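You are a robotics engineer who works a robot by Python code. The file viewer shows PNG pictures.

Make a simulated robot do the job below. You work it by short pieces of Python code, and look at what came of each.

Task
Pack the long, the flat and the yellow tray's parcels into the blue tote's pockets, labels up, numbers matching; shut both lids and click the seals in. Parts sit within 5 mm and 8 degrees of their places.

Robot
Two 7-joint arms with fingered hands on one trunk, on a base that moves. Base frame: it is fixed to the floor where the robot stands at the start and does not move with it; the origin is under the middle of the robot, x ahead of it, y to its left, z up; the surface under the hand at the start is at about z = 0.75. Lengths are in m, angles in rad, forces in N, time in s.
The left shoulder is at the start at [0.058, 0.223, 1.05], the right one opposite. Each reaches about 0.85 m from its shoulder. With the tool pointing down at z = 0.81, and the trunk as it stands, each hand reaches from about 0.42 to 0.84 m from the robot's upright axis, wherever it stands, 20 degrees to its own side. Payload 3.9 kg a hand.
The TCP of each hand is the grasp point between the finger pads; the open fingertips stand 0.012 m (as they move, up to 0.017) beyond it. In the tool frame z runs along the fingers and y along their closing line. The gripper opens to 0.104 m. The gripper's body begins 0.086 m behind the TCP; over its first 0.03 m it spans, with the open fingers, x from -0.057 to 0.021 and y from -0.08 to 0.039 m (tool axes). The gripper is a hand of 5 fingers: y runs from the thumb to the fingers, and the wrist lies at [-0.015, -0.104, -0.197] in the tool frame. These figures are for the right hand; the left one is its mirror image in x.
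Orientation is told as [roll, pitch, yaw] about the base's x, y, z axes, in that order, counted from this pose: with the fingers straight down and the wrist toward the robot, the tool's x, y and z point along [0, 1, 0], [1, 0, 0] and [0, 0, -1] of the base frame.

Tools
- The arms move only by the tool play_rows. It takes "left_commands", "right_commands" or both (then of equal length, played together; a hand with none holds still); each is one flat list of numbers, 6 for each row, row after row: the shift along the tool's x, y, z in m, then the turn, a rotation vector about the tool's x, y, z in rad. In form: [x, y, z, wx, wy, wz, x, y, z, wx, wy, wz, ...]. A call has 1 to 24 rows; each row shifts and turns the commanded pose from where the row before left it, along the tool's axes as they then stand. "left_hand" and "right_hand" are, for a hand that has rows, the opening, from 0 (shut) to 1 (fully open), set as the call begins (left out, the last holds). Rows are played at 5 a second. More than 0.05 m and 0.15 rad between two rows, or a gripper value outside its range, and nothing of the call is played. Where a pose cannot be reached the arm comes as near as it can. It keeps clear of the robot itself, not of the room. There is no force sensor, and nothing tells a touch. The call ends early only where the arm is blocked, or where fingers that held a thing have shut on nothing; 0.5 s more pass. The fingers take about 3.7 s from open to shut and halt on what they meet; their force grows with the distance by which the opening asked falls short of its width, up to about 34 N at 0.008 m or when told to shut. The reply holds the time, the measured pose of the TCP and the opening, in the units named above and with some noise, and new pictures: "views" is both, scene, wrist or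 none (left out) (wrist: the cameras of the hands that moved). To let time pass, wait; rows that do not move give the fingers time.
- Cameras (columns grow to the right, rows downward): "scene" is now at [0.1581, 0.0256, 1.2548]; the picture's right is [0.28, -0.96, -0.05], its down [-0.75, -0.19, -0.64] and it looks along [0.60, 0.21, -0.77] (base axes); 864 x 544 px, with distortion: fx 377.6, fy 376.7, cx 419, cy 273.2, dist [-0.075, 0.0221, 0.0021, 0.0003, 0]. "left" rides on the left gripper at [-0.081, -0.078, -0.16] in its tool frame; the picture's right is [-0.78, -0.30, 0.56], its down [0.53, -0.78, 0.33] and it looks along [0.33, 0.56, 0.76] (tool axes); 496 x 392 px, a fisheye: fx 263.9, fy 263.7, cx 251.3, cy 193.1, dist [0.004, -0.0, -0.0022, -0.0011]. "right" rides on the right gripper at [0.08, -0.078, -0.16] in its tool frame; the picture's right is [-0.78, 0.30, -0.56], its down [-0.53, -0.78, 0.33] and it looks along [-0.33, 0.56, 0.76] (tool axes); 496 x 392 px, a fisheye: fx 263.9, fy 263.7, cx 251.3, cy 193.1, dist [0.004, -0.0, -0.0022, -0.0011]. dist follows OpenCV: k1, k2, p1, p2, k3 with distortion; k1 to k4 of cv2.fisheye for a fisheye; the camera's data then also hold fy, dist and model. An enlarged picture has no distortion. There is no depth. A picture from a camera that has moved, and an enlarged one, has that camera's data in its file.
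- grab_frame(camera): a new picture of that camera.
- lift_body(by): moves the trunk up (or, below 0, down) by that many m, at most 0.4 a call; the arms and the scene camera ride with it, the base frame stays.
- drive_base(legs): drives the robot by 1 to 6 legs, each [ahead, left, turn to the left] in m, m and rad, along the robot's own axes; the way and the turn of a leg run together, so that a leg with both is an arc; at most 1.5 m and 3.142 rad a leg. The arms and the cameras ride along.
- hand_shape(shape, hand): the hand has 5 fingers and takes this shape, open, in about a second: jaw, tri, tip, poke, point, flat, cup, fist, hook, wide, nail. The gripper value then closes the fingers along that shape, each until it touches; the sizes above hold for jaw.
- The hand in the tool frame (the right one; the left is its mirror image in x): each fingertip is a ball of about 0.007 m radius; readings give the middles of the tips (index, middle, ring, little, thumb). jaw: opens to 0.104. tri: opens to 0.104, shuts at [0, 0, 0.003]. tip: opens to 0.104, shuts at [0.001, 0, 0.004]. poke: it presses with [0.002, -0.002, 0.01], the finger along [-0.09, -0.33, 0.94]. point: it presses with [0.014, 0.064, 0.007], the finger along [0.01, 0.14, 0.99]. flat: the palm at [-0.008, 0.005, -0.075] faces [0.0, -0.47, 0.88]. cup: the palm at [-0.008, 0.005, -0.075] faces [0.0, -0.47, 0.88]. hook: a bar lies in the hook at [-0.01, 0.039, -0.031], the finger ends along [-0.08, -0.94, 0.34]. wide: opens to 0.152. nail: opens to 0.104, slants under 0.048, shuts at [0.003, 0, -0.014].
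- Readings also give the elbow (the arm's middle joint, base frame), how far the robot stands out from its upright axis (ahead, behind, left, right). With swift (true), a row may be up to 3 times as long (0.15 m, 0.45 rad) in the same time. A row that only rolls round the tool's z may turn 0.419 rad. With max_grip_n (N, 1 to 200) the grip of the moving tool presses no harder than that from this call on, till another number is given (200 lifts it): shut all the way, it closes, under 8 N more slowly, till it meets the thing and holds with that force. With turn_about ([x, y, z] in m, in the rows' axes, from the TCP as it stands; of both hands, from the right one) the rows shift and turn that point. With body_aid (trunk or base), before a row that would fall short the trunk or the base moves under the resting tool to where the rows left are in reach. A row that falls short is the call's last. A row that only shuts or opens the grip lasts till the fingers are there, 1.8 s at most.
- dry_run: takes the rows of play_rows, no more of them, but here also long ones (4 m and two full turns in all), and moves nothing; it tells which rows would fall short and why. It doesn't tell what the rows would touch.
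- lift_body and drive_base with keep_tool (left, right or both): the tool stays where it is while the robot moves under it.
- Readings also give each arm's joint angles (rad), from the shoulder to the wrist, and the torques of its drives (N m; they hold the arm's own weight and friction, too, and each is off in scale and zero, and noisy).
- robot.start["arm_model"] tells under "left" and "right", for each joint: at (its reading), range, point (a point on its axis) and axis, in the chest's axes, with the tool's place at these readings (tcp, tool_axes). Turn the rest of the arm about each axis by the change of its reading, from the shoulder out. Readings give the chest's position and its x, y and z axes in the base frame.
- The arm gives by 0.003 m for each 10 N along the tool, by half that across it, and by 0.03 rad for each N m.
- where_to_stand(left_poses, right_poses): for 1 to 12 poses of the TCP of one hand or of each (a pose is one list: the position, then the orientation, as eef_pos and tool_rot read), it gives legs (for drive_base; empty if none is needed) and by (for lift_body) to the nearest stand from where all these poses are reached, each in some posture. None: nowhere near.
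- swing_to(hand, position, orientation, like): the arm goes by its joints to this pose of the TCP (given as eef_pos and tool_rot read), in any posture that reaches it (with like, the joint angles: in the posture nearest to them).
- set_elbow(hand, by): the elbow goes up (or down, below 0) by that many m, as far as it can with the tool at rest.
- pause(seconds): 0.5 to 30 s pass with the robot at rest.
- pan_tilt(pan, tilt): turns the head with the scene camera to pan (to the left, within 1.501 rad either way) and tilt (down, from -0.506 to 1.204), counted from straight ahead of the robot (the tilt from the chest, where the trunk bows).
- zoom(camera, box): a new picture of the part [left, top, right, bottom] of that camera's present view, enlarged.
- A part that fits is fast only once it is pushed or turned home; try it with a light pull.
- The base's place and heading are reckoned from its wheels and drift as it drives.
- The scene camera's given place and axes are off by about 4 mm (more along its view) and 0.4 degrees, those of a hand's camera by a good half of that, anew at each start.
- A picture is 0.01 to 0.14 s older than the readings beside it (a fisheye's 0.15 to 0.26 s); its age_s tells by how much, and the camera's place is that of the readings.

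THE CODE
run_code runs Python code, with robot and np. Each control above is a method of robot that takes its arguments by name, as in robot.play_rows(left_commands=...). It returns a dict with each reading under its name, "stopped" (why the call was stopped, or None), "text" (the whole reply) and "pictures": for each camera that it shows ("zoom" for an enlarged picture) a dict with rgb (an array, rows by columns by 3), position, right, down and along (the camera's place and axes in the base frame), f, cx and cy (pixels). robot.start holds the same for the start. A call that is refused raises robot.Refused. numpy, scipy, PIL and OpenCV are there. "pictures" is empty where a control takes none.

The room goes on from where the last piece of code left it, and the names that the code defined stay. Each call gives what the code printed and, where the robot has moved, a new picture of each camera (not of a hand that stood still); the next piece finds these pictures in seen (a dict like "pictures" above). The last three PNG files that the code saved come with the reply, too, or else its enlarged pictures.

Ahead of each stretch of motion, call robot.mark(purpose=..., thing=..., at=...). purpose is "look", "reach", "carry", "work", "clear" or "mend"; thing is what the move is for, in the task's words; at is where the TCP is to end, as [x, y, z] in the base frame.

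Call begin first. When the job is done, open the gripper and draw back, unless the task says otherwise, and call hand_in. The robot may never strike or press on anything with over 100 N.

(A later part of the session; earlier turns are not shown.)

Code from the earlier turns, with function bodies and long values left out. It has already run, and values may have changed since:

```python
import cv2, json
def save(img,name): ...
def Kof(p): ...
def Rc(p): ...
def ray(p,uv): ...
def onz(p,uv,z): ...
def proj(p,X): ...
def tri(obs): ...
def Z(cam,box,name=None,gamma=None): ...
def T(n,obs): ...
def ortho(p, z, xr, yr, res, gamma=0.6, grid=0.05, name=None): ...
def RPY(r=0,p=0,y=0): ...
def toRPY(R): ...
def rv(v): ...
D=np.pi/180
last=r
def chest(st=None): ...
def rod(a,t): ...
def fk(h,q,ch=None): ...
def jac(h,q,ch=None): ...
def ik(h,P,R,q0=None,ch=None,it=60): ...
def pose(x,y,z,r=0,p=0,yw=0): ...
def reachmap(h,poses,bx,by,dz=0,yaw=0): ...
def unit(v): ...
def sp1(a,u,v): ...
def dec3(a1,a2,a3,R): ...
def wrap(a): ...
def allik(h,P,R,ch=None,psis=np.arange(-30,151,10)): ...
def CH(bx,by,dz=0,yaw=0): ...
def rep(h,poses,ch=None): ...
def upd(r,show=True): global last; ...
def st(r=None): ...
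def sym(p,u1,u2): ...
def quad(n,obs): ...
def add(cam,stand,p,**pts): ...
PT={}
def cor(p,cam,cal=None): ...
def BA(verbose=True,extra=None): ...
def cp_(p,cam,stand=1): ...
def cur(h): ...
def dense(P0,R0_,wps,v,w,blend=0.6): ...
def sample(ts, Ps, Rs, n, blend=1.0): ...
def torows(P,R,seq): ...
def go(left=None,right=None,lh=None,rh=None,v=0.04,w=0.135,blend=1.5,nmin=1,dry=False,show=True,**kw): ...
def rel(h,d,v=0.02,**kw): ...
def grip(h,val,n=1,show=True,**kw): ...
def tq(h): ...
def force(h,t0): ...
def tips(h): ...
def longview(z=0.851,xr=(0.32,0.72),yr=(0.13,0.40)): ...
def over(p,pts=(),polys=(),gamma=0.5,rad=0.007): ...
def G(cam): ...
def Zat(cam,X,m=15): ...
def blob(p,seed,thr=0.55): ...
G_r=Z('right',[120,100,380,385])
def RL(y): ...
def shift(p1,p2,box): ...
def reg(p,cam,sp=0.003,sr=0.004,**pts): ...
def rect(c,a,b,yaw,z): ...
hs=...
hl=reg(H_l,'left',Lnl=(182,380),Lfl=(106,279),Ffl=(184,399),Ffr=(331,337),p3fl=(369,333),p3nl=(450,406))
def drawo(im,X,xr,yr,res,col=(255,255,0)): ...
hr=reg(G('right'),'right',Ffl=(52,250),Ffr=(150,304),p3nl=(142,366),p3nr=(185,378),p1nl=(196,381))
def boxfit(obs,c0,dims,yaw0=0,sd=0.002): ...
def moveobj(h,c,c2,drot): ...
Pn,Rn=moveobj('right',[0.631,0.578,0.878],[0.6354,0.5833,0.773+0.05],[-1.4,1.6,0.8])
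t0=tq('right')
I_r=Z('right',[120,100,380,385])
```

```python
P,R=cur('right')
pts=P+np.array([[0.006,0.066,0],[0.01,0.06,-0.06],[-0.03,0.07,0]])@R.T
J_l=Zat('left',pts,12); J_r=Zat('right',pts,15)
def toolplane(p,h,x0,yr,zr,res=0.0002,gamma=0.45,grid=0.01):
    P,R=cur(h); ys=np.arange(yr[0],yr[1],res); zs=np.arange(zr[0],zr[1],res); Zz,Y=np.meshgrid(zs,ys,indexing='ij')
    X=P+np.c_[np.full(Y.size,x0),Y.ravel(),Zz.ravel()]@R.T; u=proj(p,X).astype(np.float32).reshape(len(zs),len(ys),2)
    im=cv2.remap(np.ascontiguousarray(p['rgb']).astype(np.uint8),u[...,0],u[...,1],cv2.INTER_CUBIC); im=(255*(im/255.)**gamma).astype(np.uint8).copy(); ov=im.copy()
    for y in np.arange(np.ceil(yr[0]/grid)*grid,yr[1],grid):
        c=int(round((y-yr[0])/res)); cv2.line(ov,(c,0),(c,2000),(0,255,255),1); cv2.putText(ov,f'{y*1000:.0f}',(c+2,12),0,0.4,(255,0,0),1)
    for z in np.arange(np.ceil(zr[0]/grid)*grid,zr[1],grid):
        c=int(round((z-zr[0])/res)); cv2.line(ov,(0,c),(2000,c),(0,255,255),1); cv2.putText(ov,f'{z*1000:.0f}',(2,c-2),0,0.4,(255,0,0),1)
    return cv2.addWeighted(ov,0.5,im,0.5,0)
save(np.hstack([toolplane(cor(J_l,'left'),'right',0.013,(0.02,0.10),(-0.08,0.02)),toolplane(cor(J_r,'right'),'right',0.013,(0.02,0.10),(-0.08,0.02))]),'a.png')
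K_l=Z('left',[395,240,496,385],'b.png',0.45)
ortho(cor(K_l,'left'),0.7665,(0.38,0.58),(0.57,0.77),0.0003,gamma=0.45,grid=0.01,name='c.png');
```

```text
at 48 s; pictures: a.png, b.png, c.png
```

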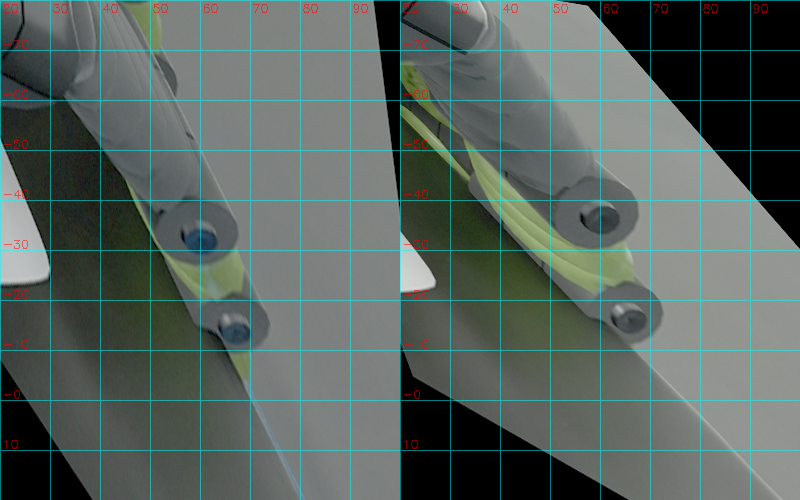

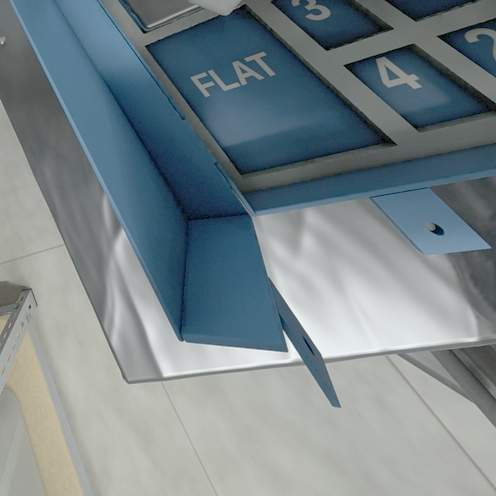

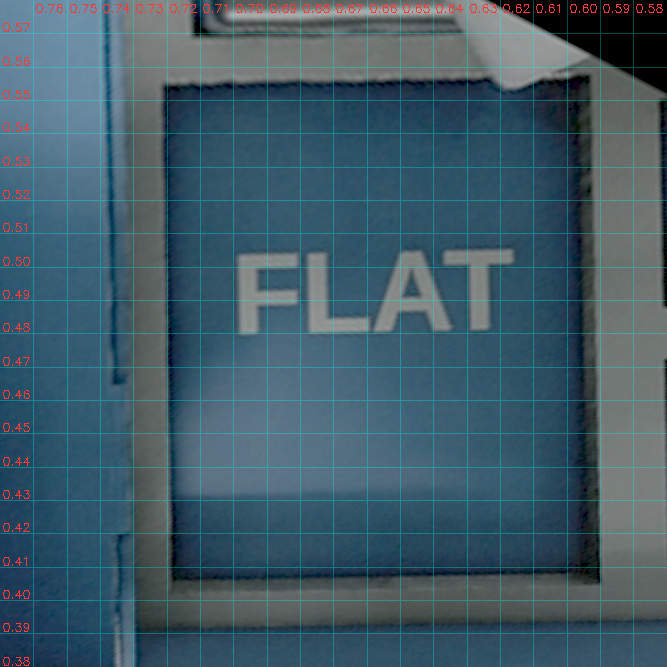

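```python
robot.mark(purpose='clear',thing='long parcel',at=[0.64,0.58,0.95])
grip('right',0.93,show=False)
P,R=cur('right')
go(right=[(P+[0,0,0.03],R,0.02),([0.645,0.575,0.95],R)],rh=1)
def RF(y,tilt=3,lean=-17): return RPY(0,0,y*D)@rv([0,lean*D,0])@rv([tilt*D,0,0])
for lean in(-10,-14,-18,-22):
    rep('right',[([0.851,0.309,0.768],RF(71.3,3,lean)),([0.482,0.653,0.772],RF(91.1,3,lean))])
    go(right=[([0.70,0.50,1.02],RF(20,3,lean/2)),([0.82,0.34,1.0],RF(60,3,lean)),([0.85,0.309,0.86],RF(71.3,3,lean)),([0.851,0.309,0.768],RF(71.3,3,lean))],dry=True)
H_s=Z('scene',[230,190,470,345],'a.png',0.45); H_l=Z('left',[365,100,496,300],'b.png',0.45)
```

```text
t 51.3 stopped None base [0.1711, 0.4591, 0.001] chest [0.1553, 0.4639, 1.1587]
l [0.6207 0.8206 1.0937] [ 0.   0.1 -0.1] w 0.1039 jaw q [ 1.03  1.05 -0.3   1.98  1.14 -1.83  0.52] E [0.34 0.96 1.08]
r [0.6462 0.5743 0.9481] [-1.3  5.5  1.9] w 0.1517 wide q [ 1.55 -0.   -1.49  1.51  0.94 -1.6   1.43] E [0.52 0.26 1.13]
["right joints allow a turn about the tool's z of: [1.047, -2.269]"]
r [0.85 0.31 0.77] [-10.   3.  71.] d=0.64 
r [0.48 0.65 0.77] [-10.   3.  91.] d=0.46 | br-1 psi -10..140(16) best 60 mg0.41 w[ 0.8 -1.1 -0. ] Ez0.96| br1 psi 10..140(11) best 100 mg0.31 w[-2.2  0.7 -2.7] Ez1.09
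DRY 16 right hand would fall short: row 16 (row 16: the arm is stretched; short by 0.007 m and 0.0 rad; the last pose is in reach with the trunk moved by -0.1 m; with body_aid the robot looks for a place from which the rows are in reach)
right fingertips at the last pose, as now bent (base frame): [[0.87, 0.39, 0.778], [0.887, 0.385, 0.779], [0.901, 0.382, 0.785], [0.914, 0.372, 0.809], [0.821, 0.232, 0.787]]
r [0.85 0.31 0.77] [-14.   3.  71.] d=0.62 | br-1 psi -30..130(17) best -10 mg0.38 w[ 0.4 -1.1 -1.5] Ez1.02| br1 psi -10..140(16) best 10 mg0.38 w[-2.4  1.1  1.7] Ez1.02
r [0.48 0.65 0.77] [-14.   3.  90.] d=0.45 | br-1 psi -10..140(16) best 60 mg0.41 w[ 0.7 -1.1  0. ] Ez0.96| br1 psi 10..140(12) best 100 mg0.31 w[-2.4  0.7 -2.6] Ez1.09
DRY 16 every row is in reach
right fingertips at the last pose, as now bent (base frame): [[0.87, 0.39, 0.777], [0.886, 0.386, 0.779], [0.9, 0.382, 0.787], [0.911, 0.373, 0.812], [0.82, 0.232, 0.787]]
r [0.85 0.31 0.77] [-18.   3.  70.] d=0.61 | br-1 psi -30..130(17) best 40 mg0.57 w[ 1.1 -1.  -1.3] Ez1.00| br1 psi -10..140(16) best 40 mg0.57 w[-2.   1.   1.8] Ez1.00
r [0.48 0.65 0.77] [-18.   3.  90.] d=0.44 | br-1 psi -10..130(15) best 60 mg0.41 w[ 0.6 -1.1  0.1] Ez0.95| br1 psi 20..130(10) best 90 mg0.32 w[-2.5  0.9 -2.7] Ez1.06
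DRY 16 every row is in reach
right fingertips at the last pose, as now bent (base frame): [[0.869, 0.39, 0.777], [0.885, 0.386, 0.78], [0.899, 0.382, 0.789], [0.908, 0.374, 0.815], [0.819, 0.232, 0.787]]
r [0.85 0.31 0.77] [-22.   3.  70.] d=0.60 | br-1 psi -30..130(17) best 60 mg0.70 w[ 1.3 -0.8 -1.2] Ez1.01| br1 psi -10..140(16) best 60 mg0.70 w[-1.8  0.8  2. ] Ez1.01
r [0.48 0.65 0.77] [-22.   3.  90.] d=0.44 | br-1 psi -10..130(15) best 60 mg0.41 w[ 0.5 -1.1  0.1] Ez0.95| br1 psi 30..130(9) best 100 mg0.28 w[-2.6  0.8 -2.5] Ez1.09
DRY 16 every row is in reach
right fingertips at the last pose, as now bent (base frame): [[0.869, 0.39, 0.776], [0.885, 0.386, 0.78], [0.898, 0.383, 0.79], [0.905, 0.375, 0.817], [0.818, 0.233, 0.786]]
at 51 s; pictures: scene, right, a.png, b.png
```

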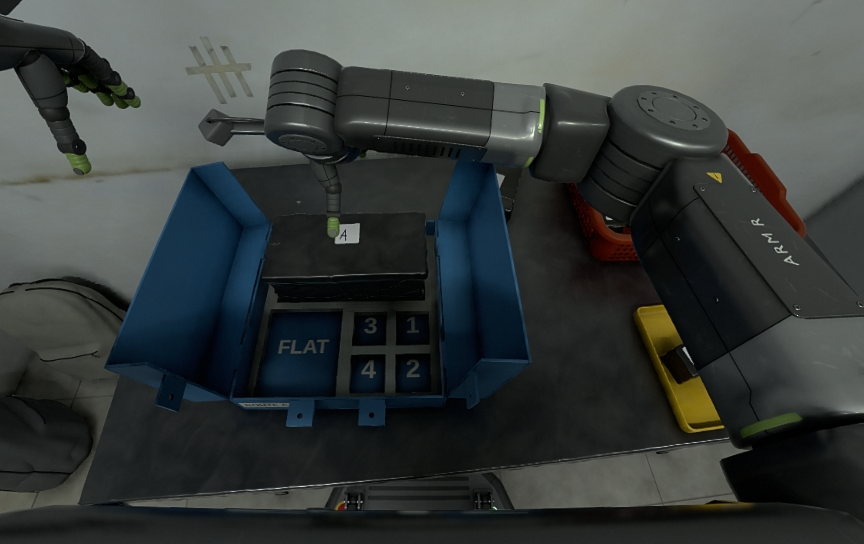

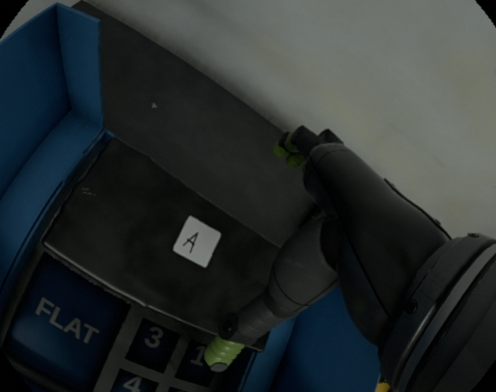

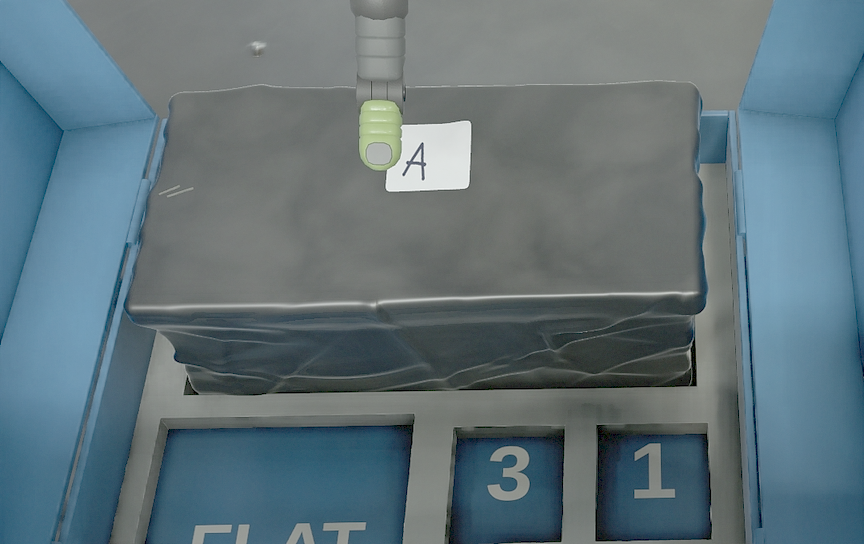

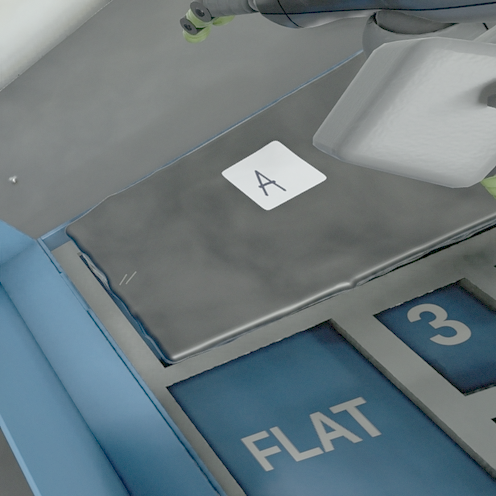

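```python
T('scr',[(cor(H_s,'scene'),(176,192)),(cor(H_l,'left'),(128,279))]);T('Atop',[(cor(H_s,'scene'),(425,144)),(cor(H_l,'left'),(256,171))])
robot.mark(purpose='reach',thing='flat parcel',at=[0.85,0.309,0.77])
go(right=[([0.67,0.53,1.025],RF(12,3,-3)),([0.76,0.36,1.03],RF(50,3,-12)),([0.83,0.30,0.97],RF(69,3,-15)),([0.848,0.309,0.825],RF(71.3,3,-15))],blend=2)
L_r=Z('right',[110,110,380,385],'a.png',0.45); L_l=Z('left',[425,0,496,100],'b.png',0.45)
xr,yr=(0.74,0.96),(0.20,0.42)
save(np.hstack([drawo(ortho(q,0.787,xr,yr,0.0004,gamma=0.45,grid=0.02),rect([0.851,0.309],0.144,0.121,-18.7,0.787),xr,yr,0.0004) for q in(cor(L_r,'right'),cor(L_l,'left'))]),'c.png')
print(tips('right'))
```

```text
scr [0.6307 0.7011 0.8564] [0.0001 0.0001]
Atop [0.6605 0.5853 0.8554] [0.0001 0.0001]
t 55.0 stopped None base [0.1711, 0.4591, 0.001] chest [0.156, 0.4626, 1.1579]
l [0.6206 0.8205 1.094 ] [ 0.   0.1 -0.1] w 0.1039 jaw q [ 1.03  1.05 -0.3   1.98  1.14 -1.83  0.52] E [0.34 0.97 1.08]
r [0.8484 0.3088 0.8241] [-14.8   3.   70.4] w 0.1518 wide q [ 1.3   0.35 -1.25  0.74  1.6  -0.94 -1.11] E [0.49 0.14 1.06]
["right joints allow a turn about the tool's z of: [2.618, -0.175]"]
[[0.867  0.3895 0.8326]
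 [0.8824 0.385  0.8355]
 [0.8974 0.3817 0.843 ]
 [0.9073 0.373  0.868 ]
 [0.8163 0.2317 0.8427]]
at 55 s; pictures: scene, right, a.png, b.png, c.png
```

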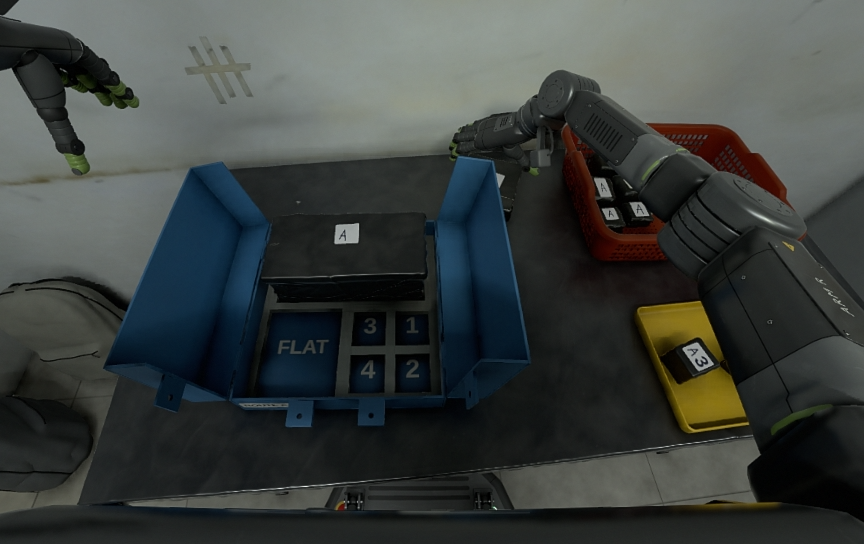

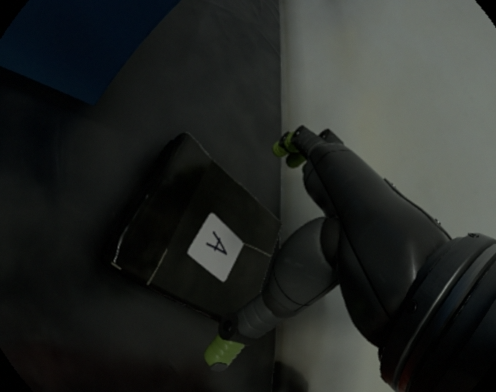

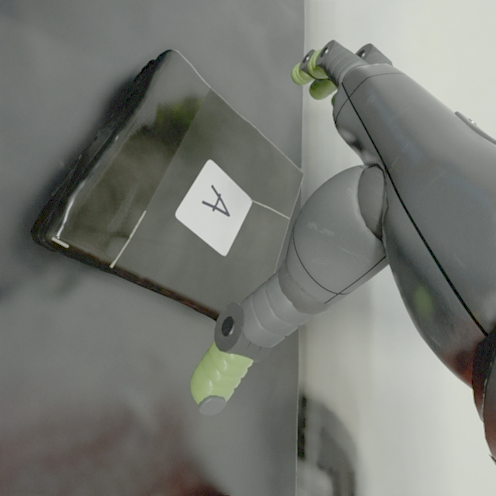

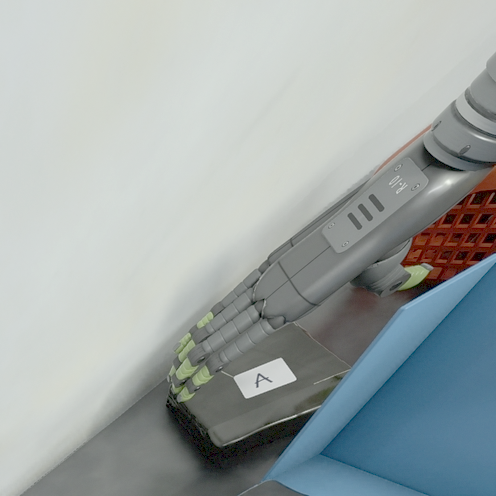

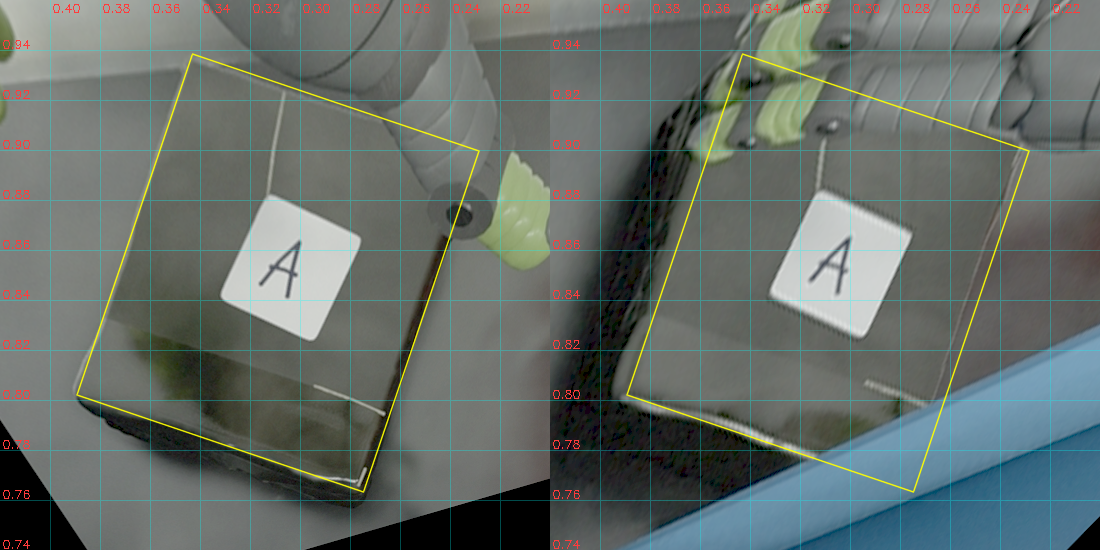

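```python
Rg=RF(71.3,2,-15)
go(right=[([0.8495,0.3095,0.80],Rg,0.015),([0.8495,0.3095,0.7715],Rg,0.01)],rh=0.92)
grip('right',0.68,n=3); print(tips('right'))
M_r=Z('right',[120,100,380,385])
robot.mark(purpose='carry',thing='flat parcel',at=[0.482,0.654,0.777])
rel('right',[-0.004,0,0.03],v=0.006); print(last['right_fingertips'])
N_r=Z('right',[120,100,380,385]); save(np.hstack([over(M_r,gamma=0.4),over(N_r,gamma=0.4)]),'a.png')
L_l=Z('left',[425,0,496,100],'b.png',0.45)
```

```text
t 56.6 stopped None base [0.1711, 0.4591, -0.001] chest [0.1526, 0.4618, 1.1587]
l [0.6187 0.8201 1.0944] [ 0.  -0.1 -0.1] w 0.1039 jaw q [ 1.03  1.05 -0.3   1.98  1.14 -1.83  0.52] E [0.35 0.97 1.08]
r [0.8506 0.3107 0.7827] [-15.6  -0.7  70.9] w 0.1404 wide q [ 1.21  0.29 -1.17  0.59  1.66 -0.87 -1.3 ] E [0.49 0.16 1.04]
["right joints allow a turn about the tool's z of: [0.349, 0.0]"]
t 60.1 stopped None base [0.1712, 0.4591, 0.001] chest [0.1515, 0.4638, 1.1587]
l [0.6162 0.8212 1.0959] [ 0.1 -0.2  0.1] w 0.1039 jaw q [ 1.03  1.05 -0.3   1.98  1.14 -1.83  0.52] E [0.35 0.97 1.08]
r [0.8523 0.3154 0.7939] [-16.3  -2.5  70.9] w 0.1054 wide q [ 1.21  0.3  -1.15  0.62  1.66 -0.86 -1.3 ] E [0.49 0.16 1.04]
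["right joints allow a turn about the tool's z of: [0.349, 0.0]"]
[[ 0.0066  0.061   0.0023]
 [-0.0115  0.0622  0.0045]
 [-0.0274  0.0595 -0.0004]
 [-0.0428  0.0575 -0.0183]
 [-0.0006 -0.0589  0.0021]]
[[0.867  0.375  0.7925]
 [0.8843 0.3701 0.7956]
 [0.8964 0.3626 0.8046]
 [0.9046 0.3567 0.826 ]
 [0.8341 0.2595 0.7895]]
t 62.0 stopped None base [0.1711, 0.4591, -0.001] chest [0.1549, 0.4629, 1.1582]
l [0.621  0.8206 1.0947] [0.  0.1 0.1] w 0.1039 jaw q [ 1.03  1.05 -0.3   1.98  1.14 -1.83  0.52] E [0.35 0.97 1.08]
r [0.8482 0.3121 0.8033] [-15.3   1.7  70.8] w 0.1019 wide q [ 1.24  0.34 -1.21  0.71  1.59 -0.91 -1.17] E [0.49 0.15 1.05]
["right joints allow a turn about the tool's z of: [0.349, -0.175]"]
[[0.0074, 0.0458, 0.0063], [-0.0112, 0.0584, 0.004], [-0.0274, 0.0595, -0.0004], [-0.0428, 0.0575, -0.0183], [-0.0006, -0.0589, 0.0021]]
at 62 s; pictures: scene, right, a.png, b.png
```

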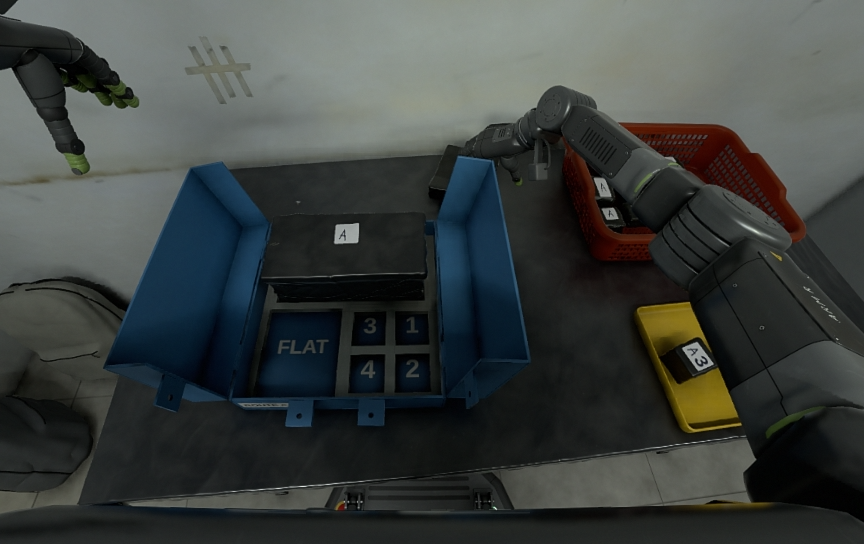

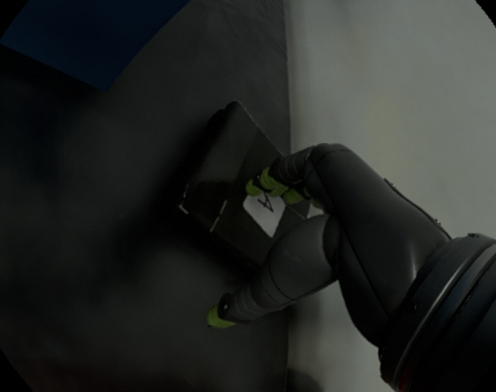

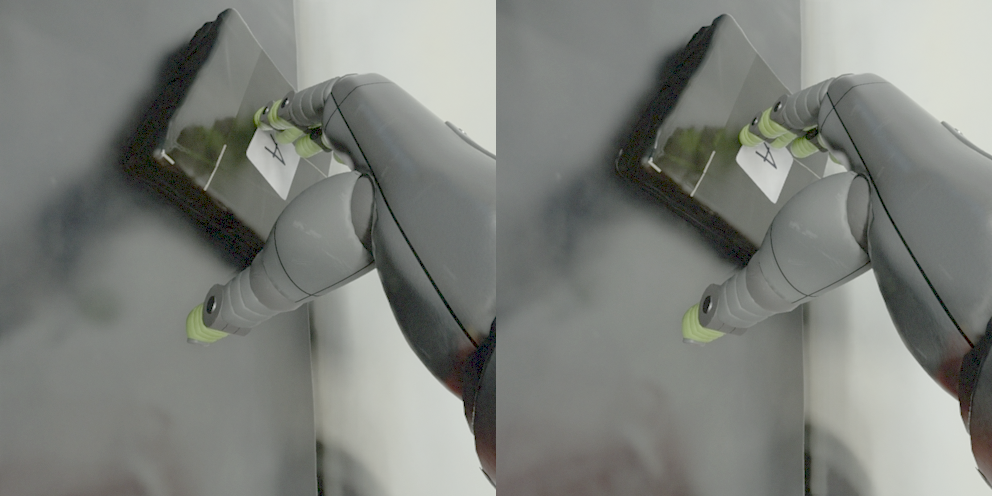

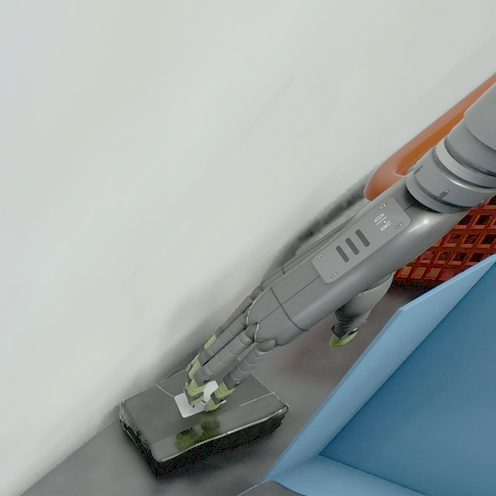

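```python
xr,yr=(0.74,1.0),(0.20,0.50)
O_r=Z('right',[150,80,330,300])
save(np.hstack([drawo(ortho(q,0.787,xr,yr,0.0005,gamma=0.45,grid=0.02),rect([0.851,0.309],0.144,0.121,-18.7,0.787),xr,yr,0.0005) for q in(cor(O_r,'right'),cor(L_l,'left'))]),'c.png')
print(tips('right'))
b=Z('scene',[410,110,570,215],'b.png',0.45)
print(last['text'])
```

```text
[[0.858  0.3569 0.7939]
 [0.8786 0.3633 0.8006]
 [0.8927 0.3598 0.8091]
 [0.9018 0.3552 0.8305]
 [0.8299 0.2561 0.8032]]
clock: 62.0
left_eef_pos: [0.621, 0.8206, 1.0947]
left_tool_rot: [0.0, 0.001, 0.001]
left_gripper_width: 0.1039
left_shape: jaw
left_fingertips: [[-0.006, 0.0573, 0.0041], [0.0106, 0.0597, 0.0044], [0.0286, 0.061, -0.0009], [0.0436, 0.0574, -0.0196], [0.0001, -0.0595, 0.0016]]
left_joint angles: [1.033, 1.051, -0.3, 1.983, 1.143, -1.829, 0.52]
left_joint torques: [8.99, 4.89, 7.22, 1.12, -0.31, 0.79, -0.09]
left_elbow: [0.3474, 0.9666, 1.0806]
right_eef_pos: [0.8482, 0.3121, 0.8033]
right_tool_rot: [-0.267, 0.03, 1.235]
right_gripper_width: 0.1019
right_shape: wide
right_fingertips: [[0.0074, 0.0458, 0.0063], [-0.0112, 0.0584, 0.004], [-0.0274, 0.0595, -0.0004], [-0.0428, 0.0575, -0.0183], [-0.0006, -0.0589, 0.0021]]
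right_joint angles: [1.244, 0.335, -1.206, 0.71, 1.588, -0.906, -1.166]
right_joint torques: [12.45, 1.23, 3.98, 1.54, 0.1, 0.27, 0.11]
right_elbow: [0.4881, 0.1464, 1.0463]
right joints allow a turn about the tool's z of: [0.349, -0.175]
trunk travel left (down, up): [-0.274, 0.118]
robot x, y, heading: [0.1711, 0.4591, -0.001]
stands out: [0.741, 0.382, 0.585, 0.384]
chest position: [0.1549, 0.4629, 1.1582]
chest axes: [[0.9986, -0.001, -0.0532], [0.001, 1.0, -0.0012], [0.0532, 0.0012, 0.9986]]
head pan, tilt: [0.002, 0.949]
at 62 s; pictures: c.png, b.png
```

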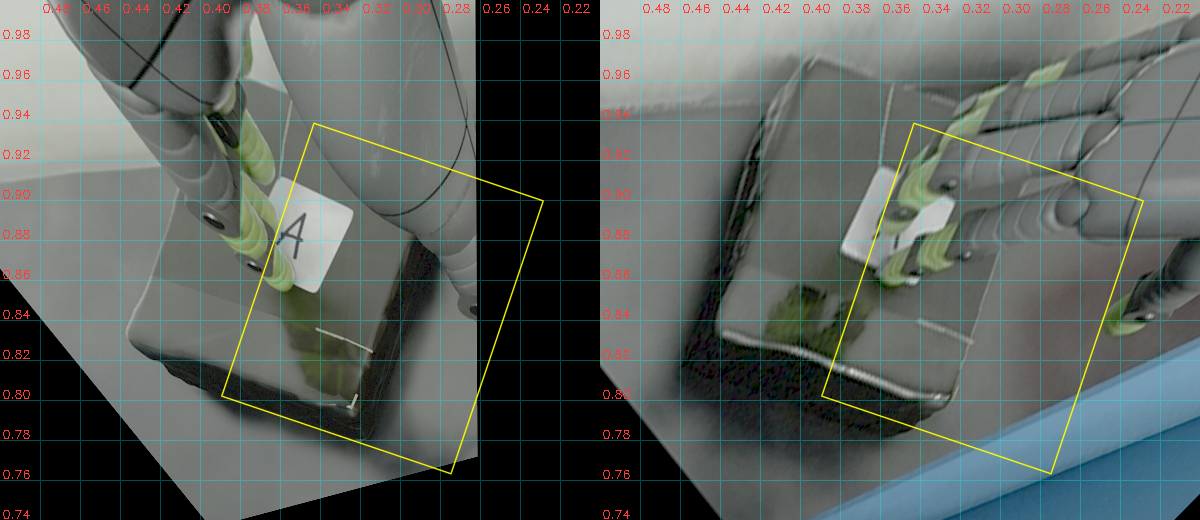

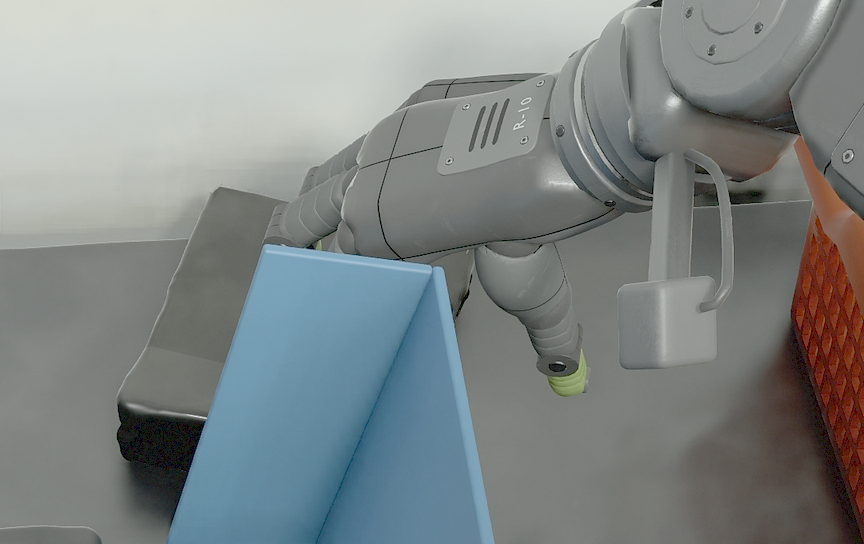

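```python
robot.mark(purpose='mend',thing='flat parcel',at=[0.881,0.356,0.81])
go(right=[([0.845,0.31,0.825],RF(71.3,2,-13),0.012),([0.83,0.31,0.83],RF(71.3,2,-10),0.012)],rh=1,show=False)
upd(robot.drive_base(legs=[[0.055,0,0]]))
Rg=RF(71.3,2,-11)
go(right=[([0.881,0.356,0.81],Rg),([0.881,0.356,0.77],Rg)],dry=True)
go(right=[([0.881,0.356,0.808],Rg,0.02)])
O_r=Z('right',[110,110,380,385]); L_l=Z('left',[410,0,496,100])
save(np.hstack([drawo(ortho(q,0.787,xr,yr,0.0005,gamma=0.45,grid=0.02),rect([0.882,0.357],0.144,0.121,-18.7,0.787),xr,yr,0.0005) for q in(cor(O_r,'right'),cor(L_l,'left'))]),'c.png')
```

```text
t 65.3 stopped None base [0.2239, 0.4609, 0.0] chest [0.2109, 0.462, 1.1593]
l [0.6754 0.822  1.0944] [0.  0.1 0.1] w 0.1039 jaw q [ 1.03  1.05 -0.3   1.98  1.14 -1.83  0.52] E [0.4  0.96 1.08]
r [0.8835 0.3091 0.8301] [-9.9  2.3 71. ] w 0.152 wide q [ 1.29  0.38 -1.24  0.79  1.64 -1.   -1.08] E [0.54 0.13 1.06]
DRY 4 every row is in reach
right fingertips at the last pose, as now bent (base frame): [[0.9, 0.437, 0.78], [0.916, 0.433, 0.782], [0.93, 0.428, 0.789], [0.942, 0.419, 0.812], [0.851, 0.279, 0.787]]
t 66.7 stopped None base [0.2237, 0.4609, 0.0] chest [0.2104, 0.4623, 1.1593]
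l [0.6753 0.8222 1.0942] [0.  0.1 0.1] w 0.1039 jaw q [ 1.03  1.05 -0.3   1.98  1.14 -1.83  0.52] E [0.4  0.96 1.08]
r [0.8805 0.3569 0.8076] [-11.    2.1  70.9] w 0.152 wide q [ 1.26  0.3  -1.26  0.79  1.57 -0.93 -1.  ] E [0.55 0.16 1.05]
["right joints allow a turn about the tool's z of: [2.443, -0.349]"]
at 67 s; pictures: scene, right, left, c.png
```

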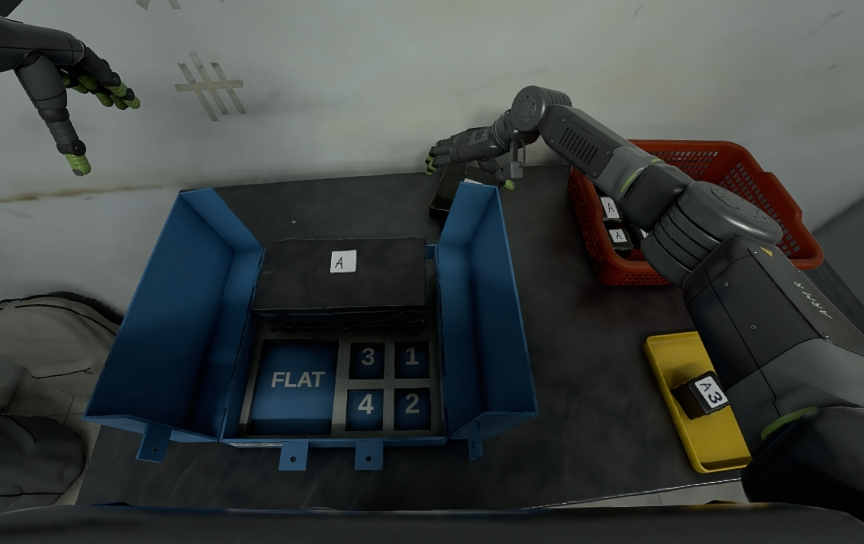

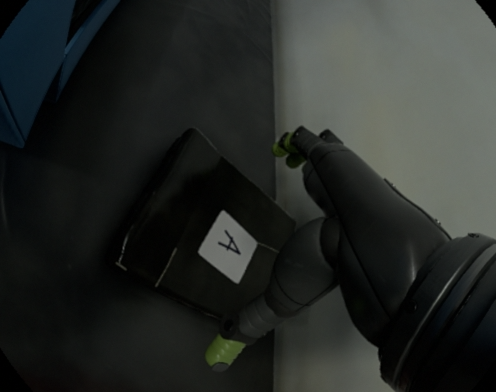

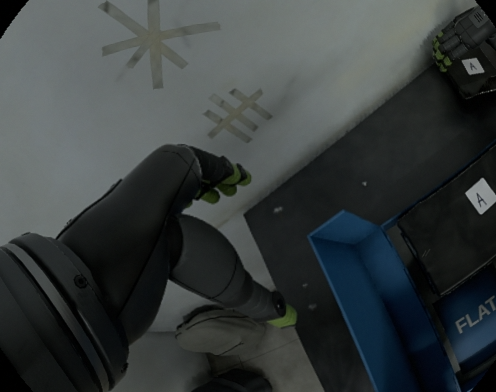

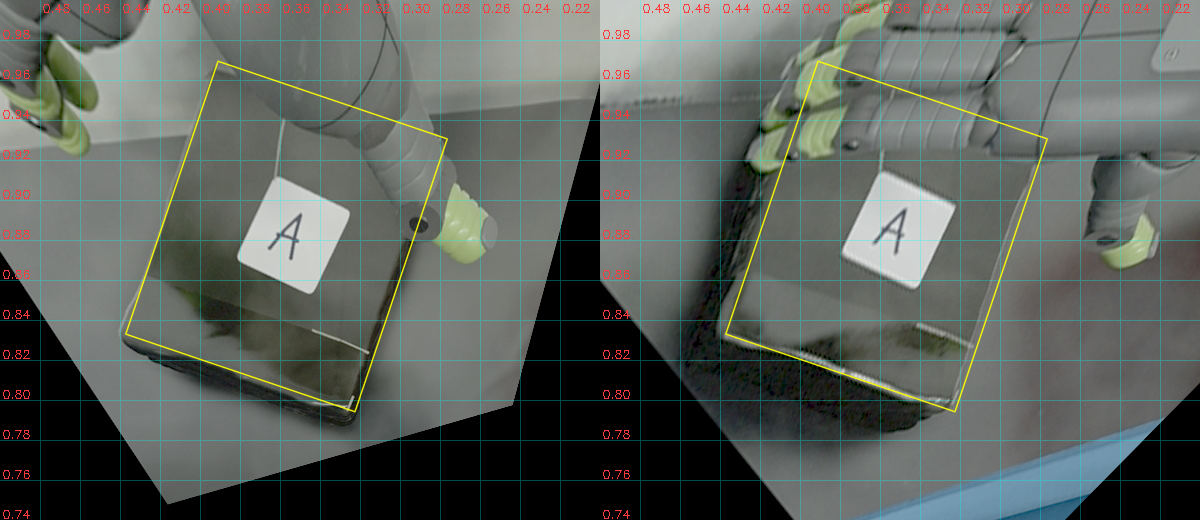

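```python
def label(cam,X,z,rad=0.04,res=0.0005):
    p=cor(G(cam),cam); im=ortho(p,z,(X[0]-rad,X[0]+rad),(X[1]-rad,X[1]+rad),res,gamma=1,grid=0).min(2)
    m=(im>0.6*np.percentile(im,95)).astype(np.uint8); cs,_=cv2.findContours(m,cv2.RETR_EXTERNAL,cv2.CHAIN_APPROX_NONE); c=max(cs,key=cv2.contourArea); M=cv2.moments(c)
    return np.array([X[0]+rad-M['m01']/M['m00']*res,X[1]+rad-M['m10']/M['m00']*res]),M['m00']*res*res
l0=label('right',[0.883,0.353],0.787); print(l0)
robot.mark(purpose='reach',thing='flat parcel',at=[0.8805,0.358,0.772])
go(right=[([0.8805,0.358,0.7705],Rg,0.01)])
l1=label('right',[0.883,0.353],0.787); print(l1)
if abs(last['right_eef_pos'][2]-0.7705)<0.003 and np.linalg.norm(l1[0]-l0[0])<0.005:
    grip('right',0.68,n=3); print(tips('right'))
M_r=Z('right',[120,100,380,385],'a.png',0.4);L_l=Z('left',[410,0,496,100],'b.png',0.45)
```

```text
(array([0.882 , 0.3537]), 0.0019213750000000001)
t 68.4 stopped None base [0.2237, 0.4609, 0.0] chest [0.2104, 0.4624, 1.1593]
l [0.6754 0.8223 1.0941] [0.  0.1 0.1] w 0.1039 jaw q [ 1.03  1.05 -0.3   1.98  1.14 -1.83  0.52] E [0.4  0.96 1.08]
r [0.88   0.3591 0.7708] [-11.    2.1  70.9] w 0.152 wide q [ 1.21  0.25 -1.24  0.68  1.58 -0.89 -1.1 ] E [0.55 0.17 1.03]
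["right joints allow a turn about the tool's z of: [0.349, -0.175]"]
(array([0.8808, 0.3557]), 0.001615875)
t 70.1 stopped None base [0.2237, 0.4609, 0.0] chest [0.2094, 0.4623, 1.1585]
l [0.6751 0.8222 1.0942] [0.  0.1 0.1] w 0.1039 jaw q [ 1.03  1.05 -0.3   1.98  1.14 -1.83  0.52] E [0.4  0.97 1.08]
r [0.8807 0.3577 0.7712] [-11.    1.6  71.2] w 0.1223 wide q [ 1.21  0.25 -1.23  0.68  1.59 -0.89 -1.11] E [0.55 0.17 1.03]
["right joints allow a turn about the tool's z of: [0.349, -0.175]"]
[[ 0.0065  0.0673 -0.0027]
 [-0.0112  0.0656  0.    ]
 [-0.0271  0.0645 -0.0016]
 [-0.0432  0.0583 -0.0198]
 [ 0.001  -0.071  -0.0056]]
[[0.8959 0.4236 0.7707]
 [0.9123 0.4163 0.7715]
 [0.9265 0.4104 0.7761]
 [0.9363 0.4011 0.7972]
 [0.8559 0.2913 0.7785]]
at 70 s; pictures: scene, right, a.png, b.png
```

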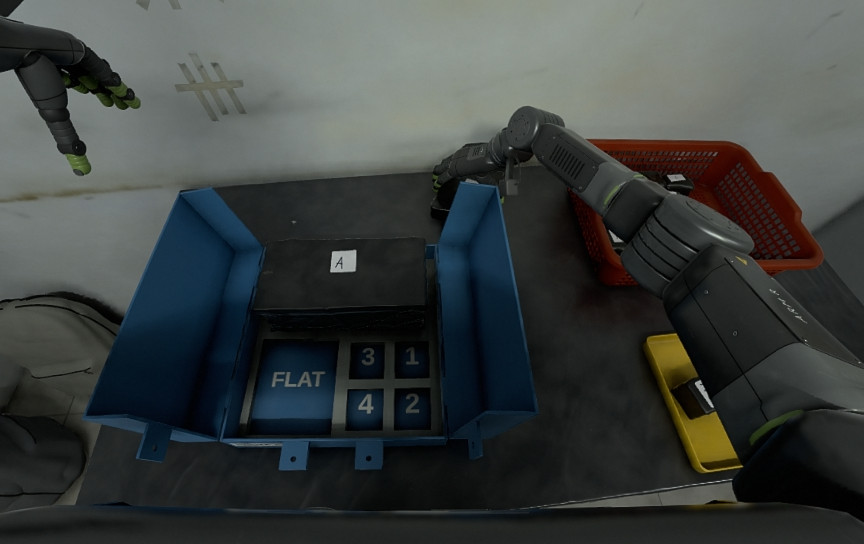

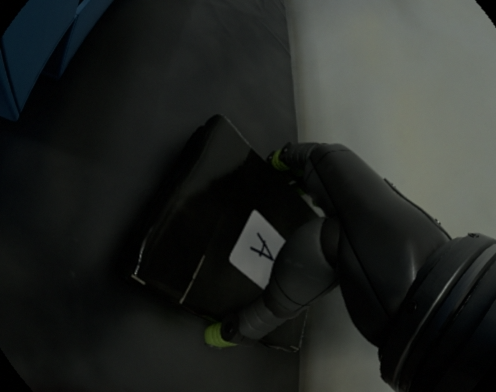

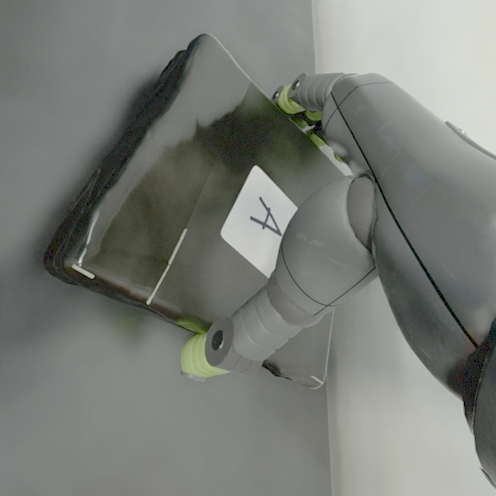

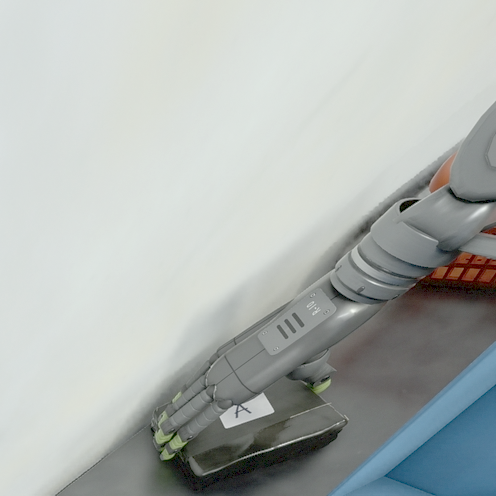

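```python
robot.mark(purpose='carry',thing='flat parcel',at=[0.482,0.654,0.776])
rel('right',[-0.006,0,0.04],v=0.007); print(last['right_fingertips'])
N_r=Z('right',[120,100,380,385]); save(np.hstack([over(M_r,gamma=0.4),over(N_r,gamma=0.4)]),'a.png'); print(shift(M_r,N_r,(205,160,275,260)))
A2=Z('scene',[205,310,460,480],'b.png',0.5)
print({k:proj(cor(A2,'scene'),PT[k])[0].round(1) for k in('h1','h2','Ffl','Ffr','p1fr','p4nl')})
WPF=[([0.865,0.355,0.95],RF(71.3,2,-11)),([0.83,0.37,1.04],RF(73,2,-11)),([0.68,0.50,1.05],RF(82,2,-11)),([0.53,0.63,1.0],RF(90,2,-11)),([0.48,0.648,0.92],RF(91.1,2,-11)),([0.478,0.651,0.85],RF(91.1,2,-11),0.025)]
go(right=WPF,dry=True,blend=2.5); rep('right',[w_[:2] for w_ in WPF]+[([0.482,0.654,0.776],RF(91.1,2,-11))])
```

```text
t 72.2 stopped None base [0.2237, 0.4609, 0.0] chest [0.2106, 0.4626, 1.1614]
l [0.6755 0.8223 1.0941] [0.  0.1 0.1] w 0.1039 jaw q [ 1.03  1.05 -0.3   1.98  1.14 -1.83  0.52] E [0.4  0.96 1.08]
r [0.8744 0.358  0.8111] [-10.9   1.8  71. ] w 0.1169 wide q [ 1.26  0.33 -1.28  0.85  1.58 -0.92 -0.97] E [0.54 0.15 1.05]
["right joints allow a turn about the tool's z of: [2.618, -0.349]"]
[[0.0061, 0.0631, -0.0008], [-0.011, 0.0638, 0.0017], [-0.0268, 0.0615, -0.0017], [-0.0432, 0.0583, -0.0198], [0.0006, -0.0708, -0.004]]
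[-5.52  0.81]
{'h1': array([315.5, 467.4]), 'h2': array([551.7, 461.4]), 'Ffl': array([228.3,  91.9]), 'Ffr': array([463.7,  86.3]), 'p1fr': array([737.9,  96.2]), 'p4nl': array([478.7, 375.3])}
DRY 24 every row is in reach
right fingertips at the last pose, as now bent (base frame): [[0.472, 0.714, 0.846], [0.489, 0.715, 0.848], [0.504, 0.714, 0.854], [0.516, 0.711, 0.874], [0.479, 0.581, 0.855]]
r [0.86 0.36 0.95] [-11.   2.  71.] d=0.56 | br-1 psi -30..130(17) best 90 mg0.85 w[ 1.8 -1.  -0.8] Ez1.15| br1 psi -10..140(16) best 100 mg0.68 w[-1.1  0.9  2.3] Ez1.18
r [0.83 0.37 1.04] [-11.   2.  73.] d=0.54 | br-1 psi -30..140(18) best 90 mg0.90 w[ 1.8 -1.1 -0.6] Ez1.20| br1 psi -10..140(16) best 110 mg0.61 w[-1.   0.9  2.4] Ez1.26
r [0.68 0.5  1.05] [-11.   2.  82.] d=0.44 | br-1 psi 20..140(13) best 80 mg0.78 w[ 1.5 -1.2 -0.1] Ez1.17| br1 psi 20..150(14) best 130 mg0.28 w[-0.9  0.6  2.7] Ez1.35
r [0.53 0.63 1.  ] [-11.   2.  90.] d=0.39 | br-1 psi 20..150(14) best 100 mg0.46 w[ 1.4 -1.   0.4] Ez1.22| br1 psi 20..150(11) best 130 mg0.28 w[-1.5  0.5 -2.7] Ez1.34
r [0.48 0.65 0.92] [-11.   2.  91.] d=0.38 | br-1 psi 10..150(15) best 80 mg0.37 w[ 1.  -1.2  0.4] Ez1.09| br1 psi 10..150(12) best 90 mg0.36 w[-2.1  1.1 -2.6] Ez1.14
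r [0.48 0.65 0.85] [-11.   2.  91.] d=0.39 | br-1 psi -10..140(16) best 70 mg0.38 w[ 0.8 -1.2  0.3] Ez1.02| br1 psi 10..140(12) best 90 mg0.34 w[-2.3  1.  -2.6] Ez1.10
r [0.48 0.65 0.78] [-11.   2.  91.] d=0.42 | br-1 psi -20..130(16) best 60 mg0.40 w[ 0.6 -1.1  0.2] Ez0.95| br1 psi 10..130(11) best 90 mg0.32 w[-2.4  0.8 -2.6] Ez1.06
at 72 s; pictures: scene, right, a.png, b.png
```

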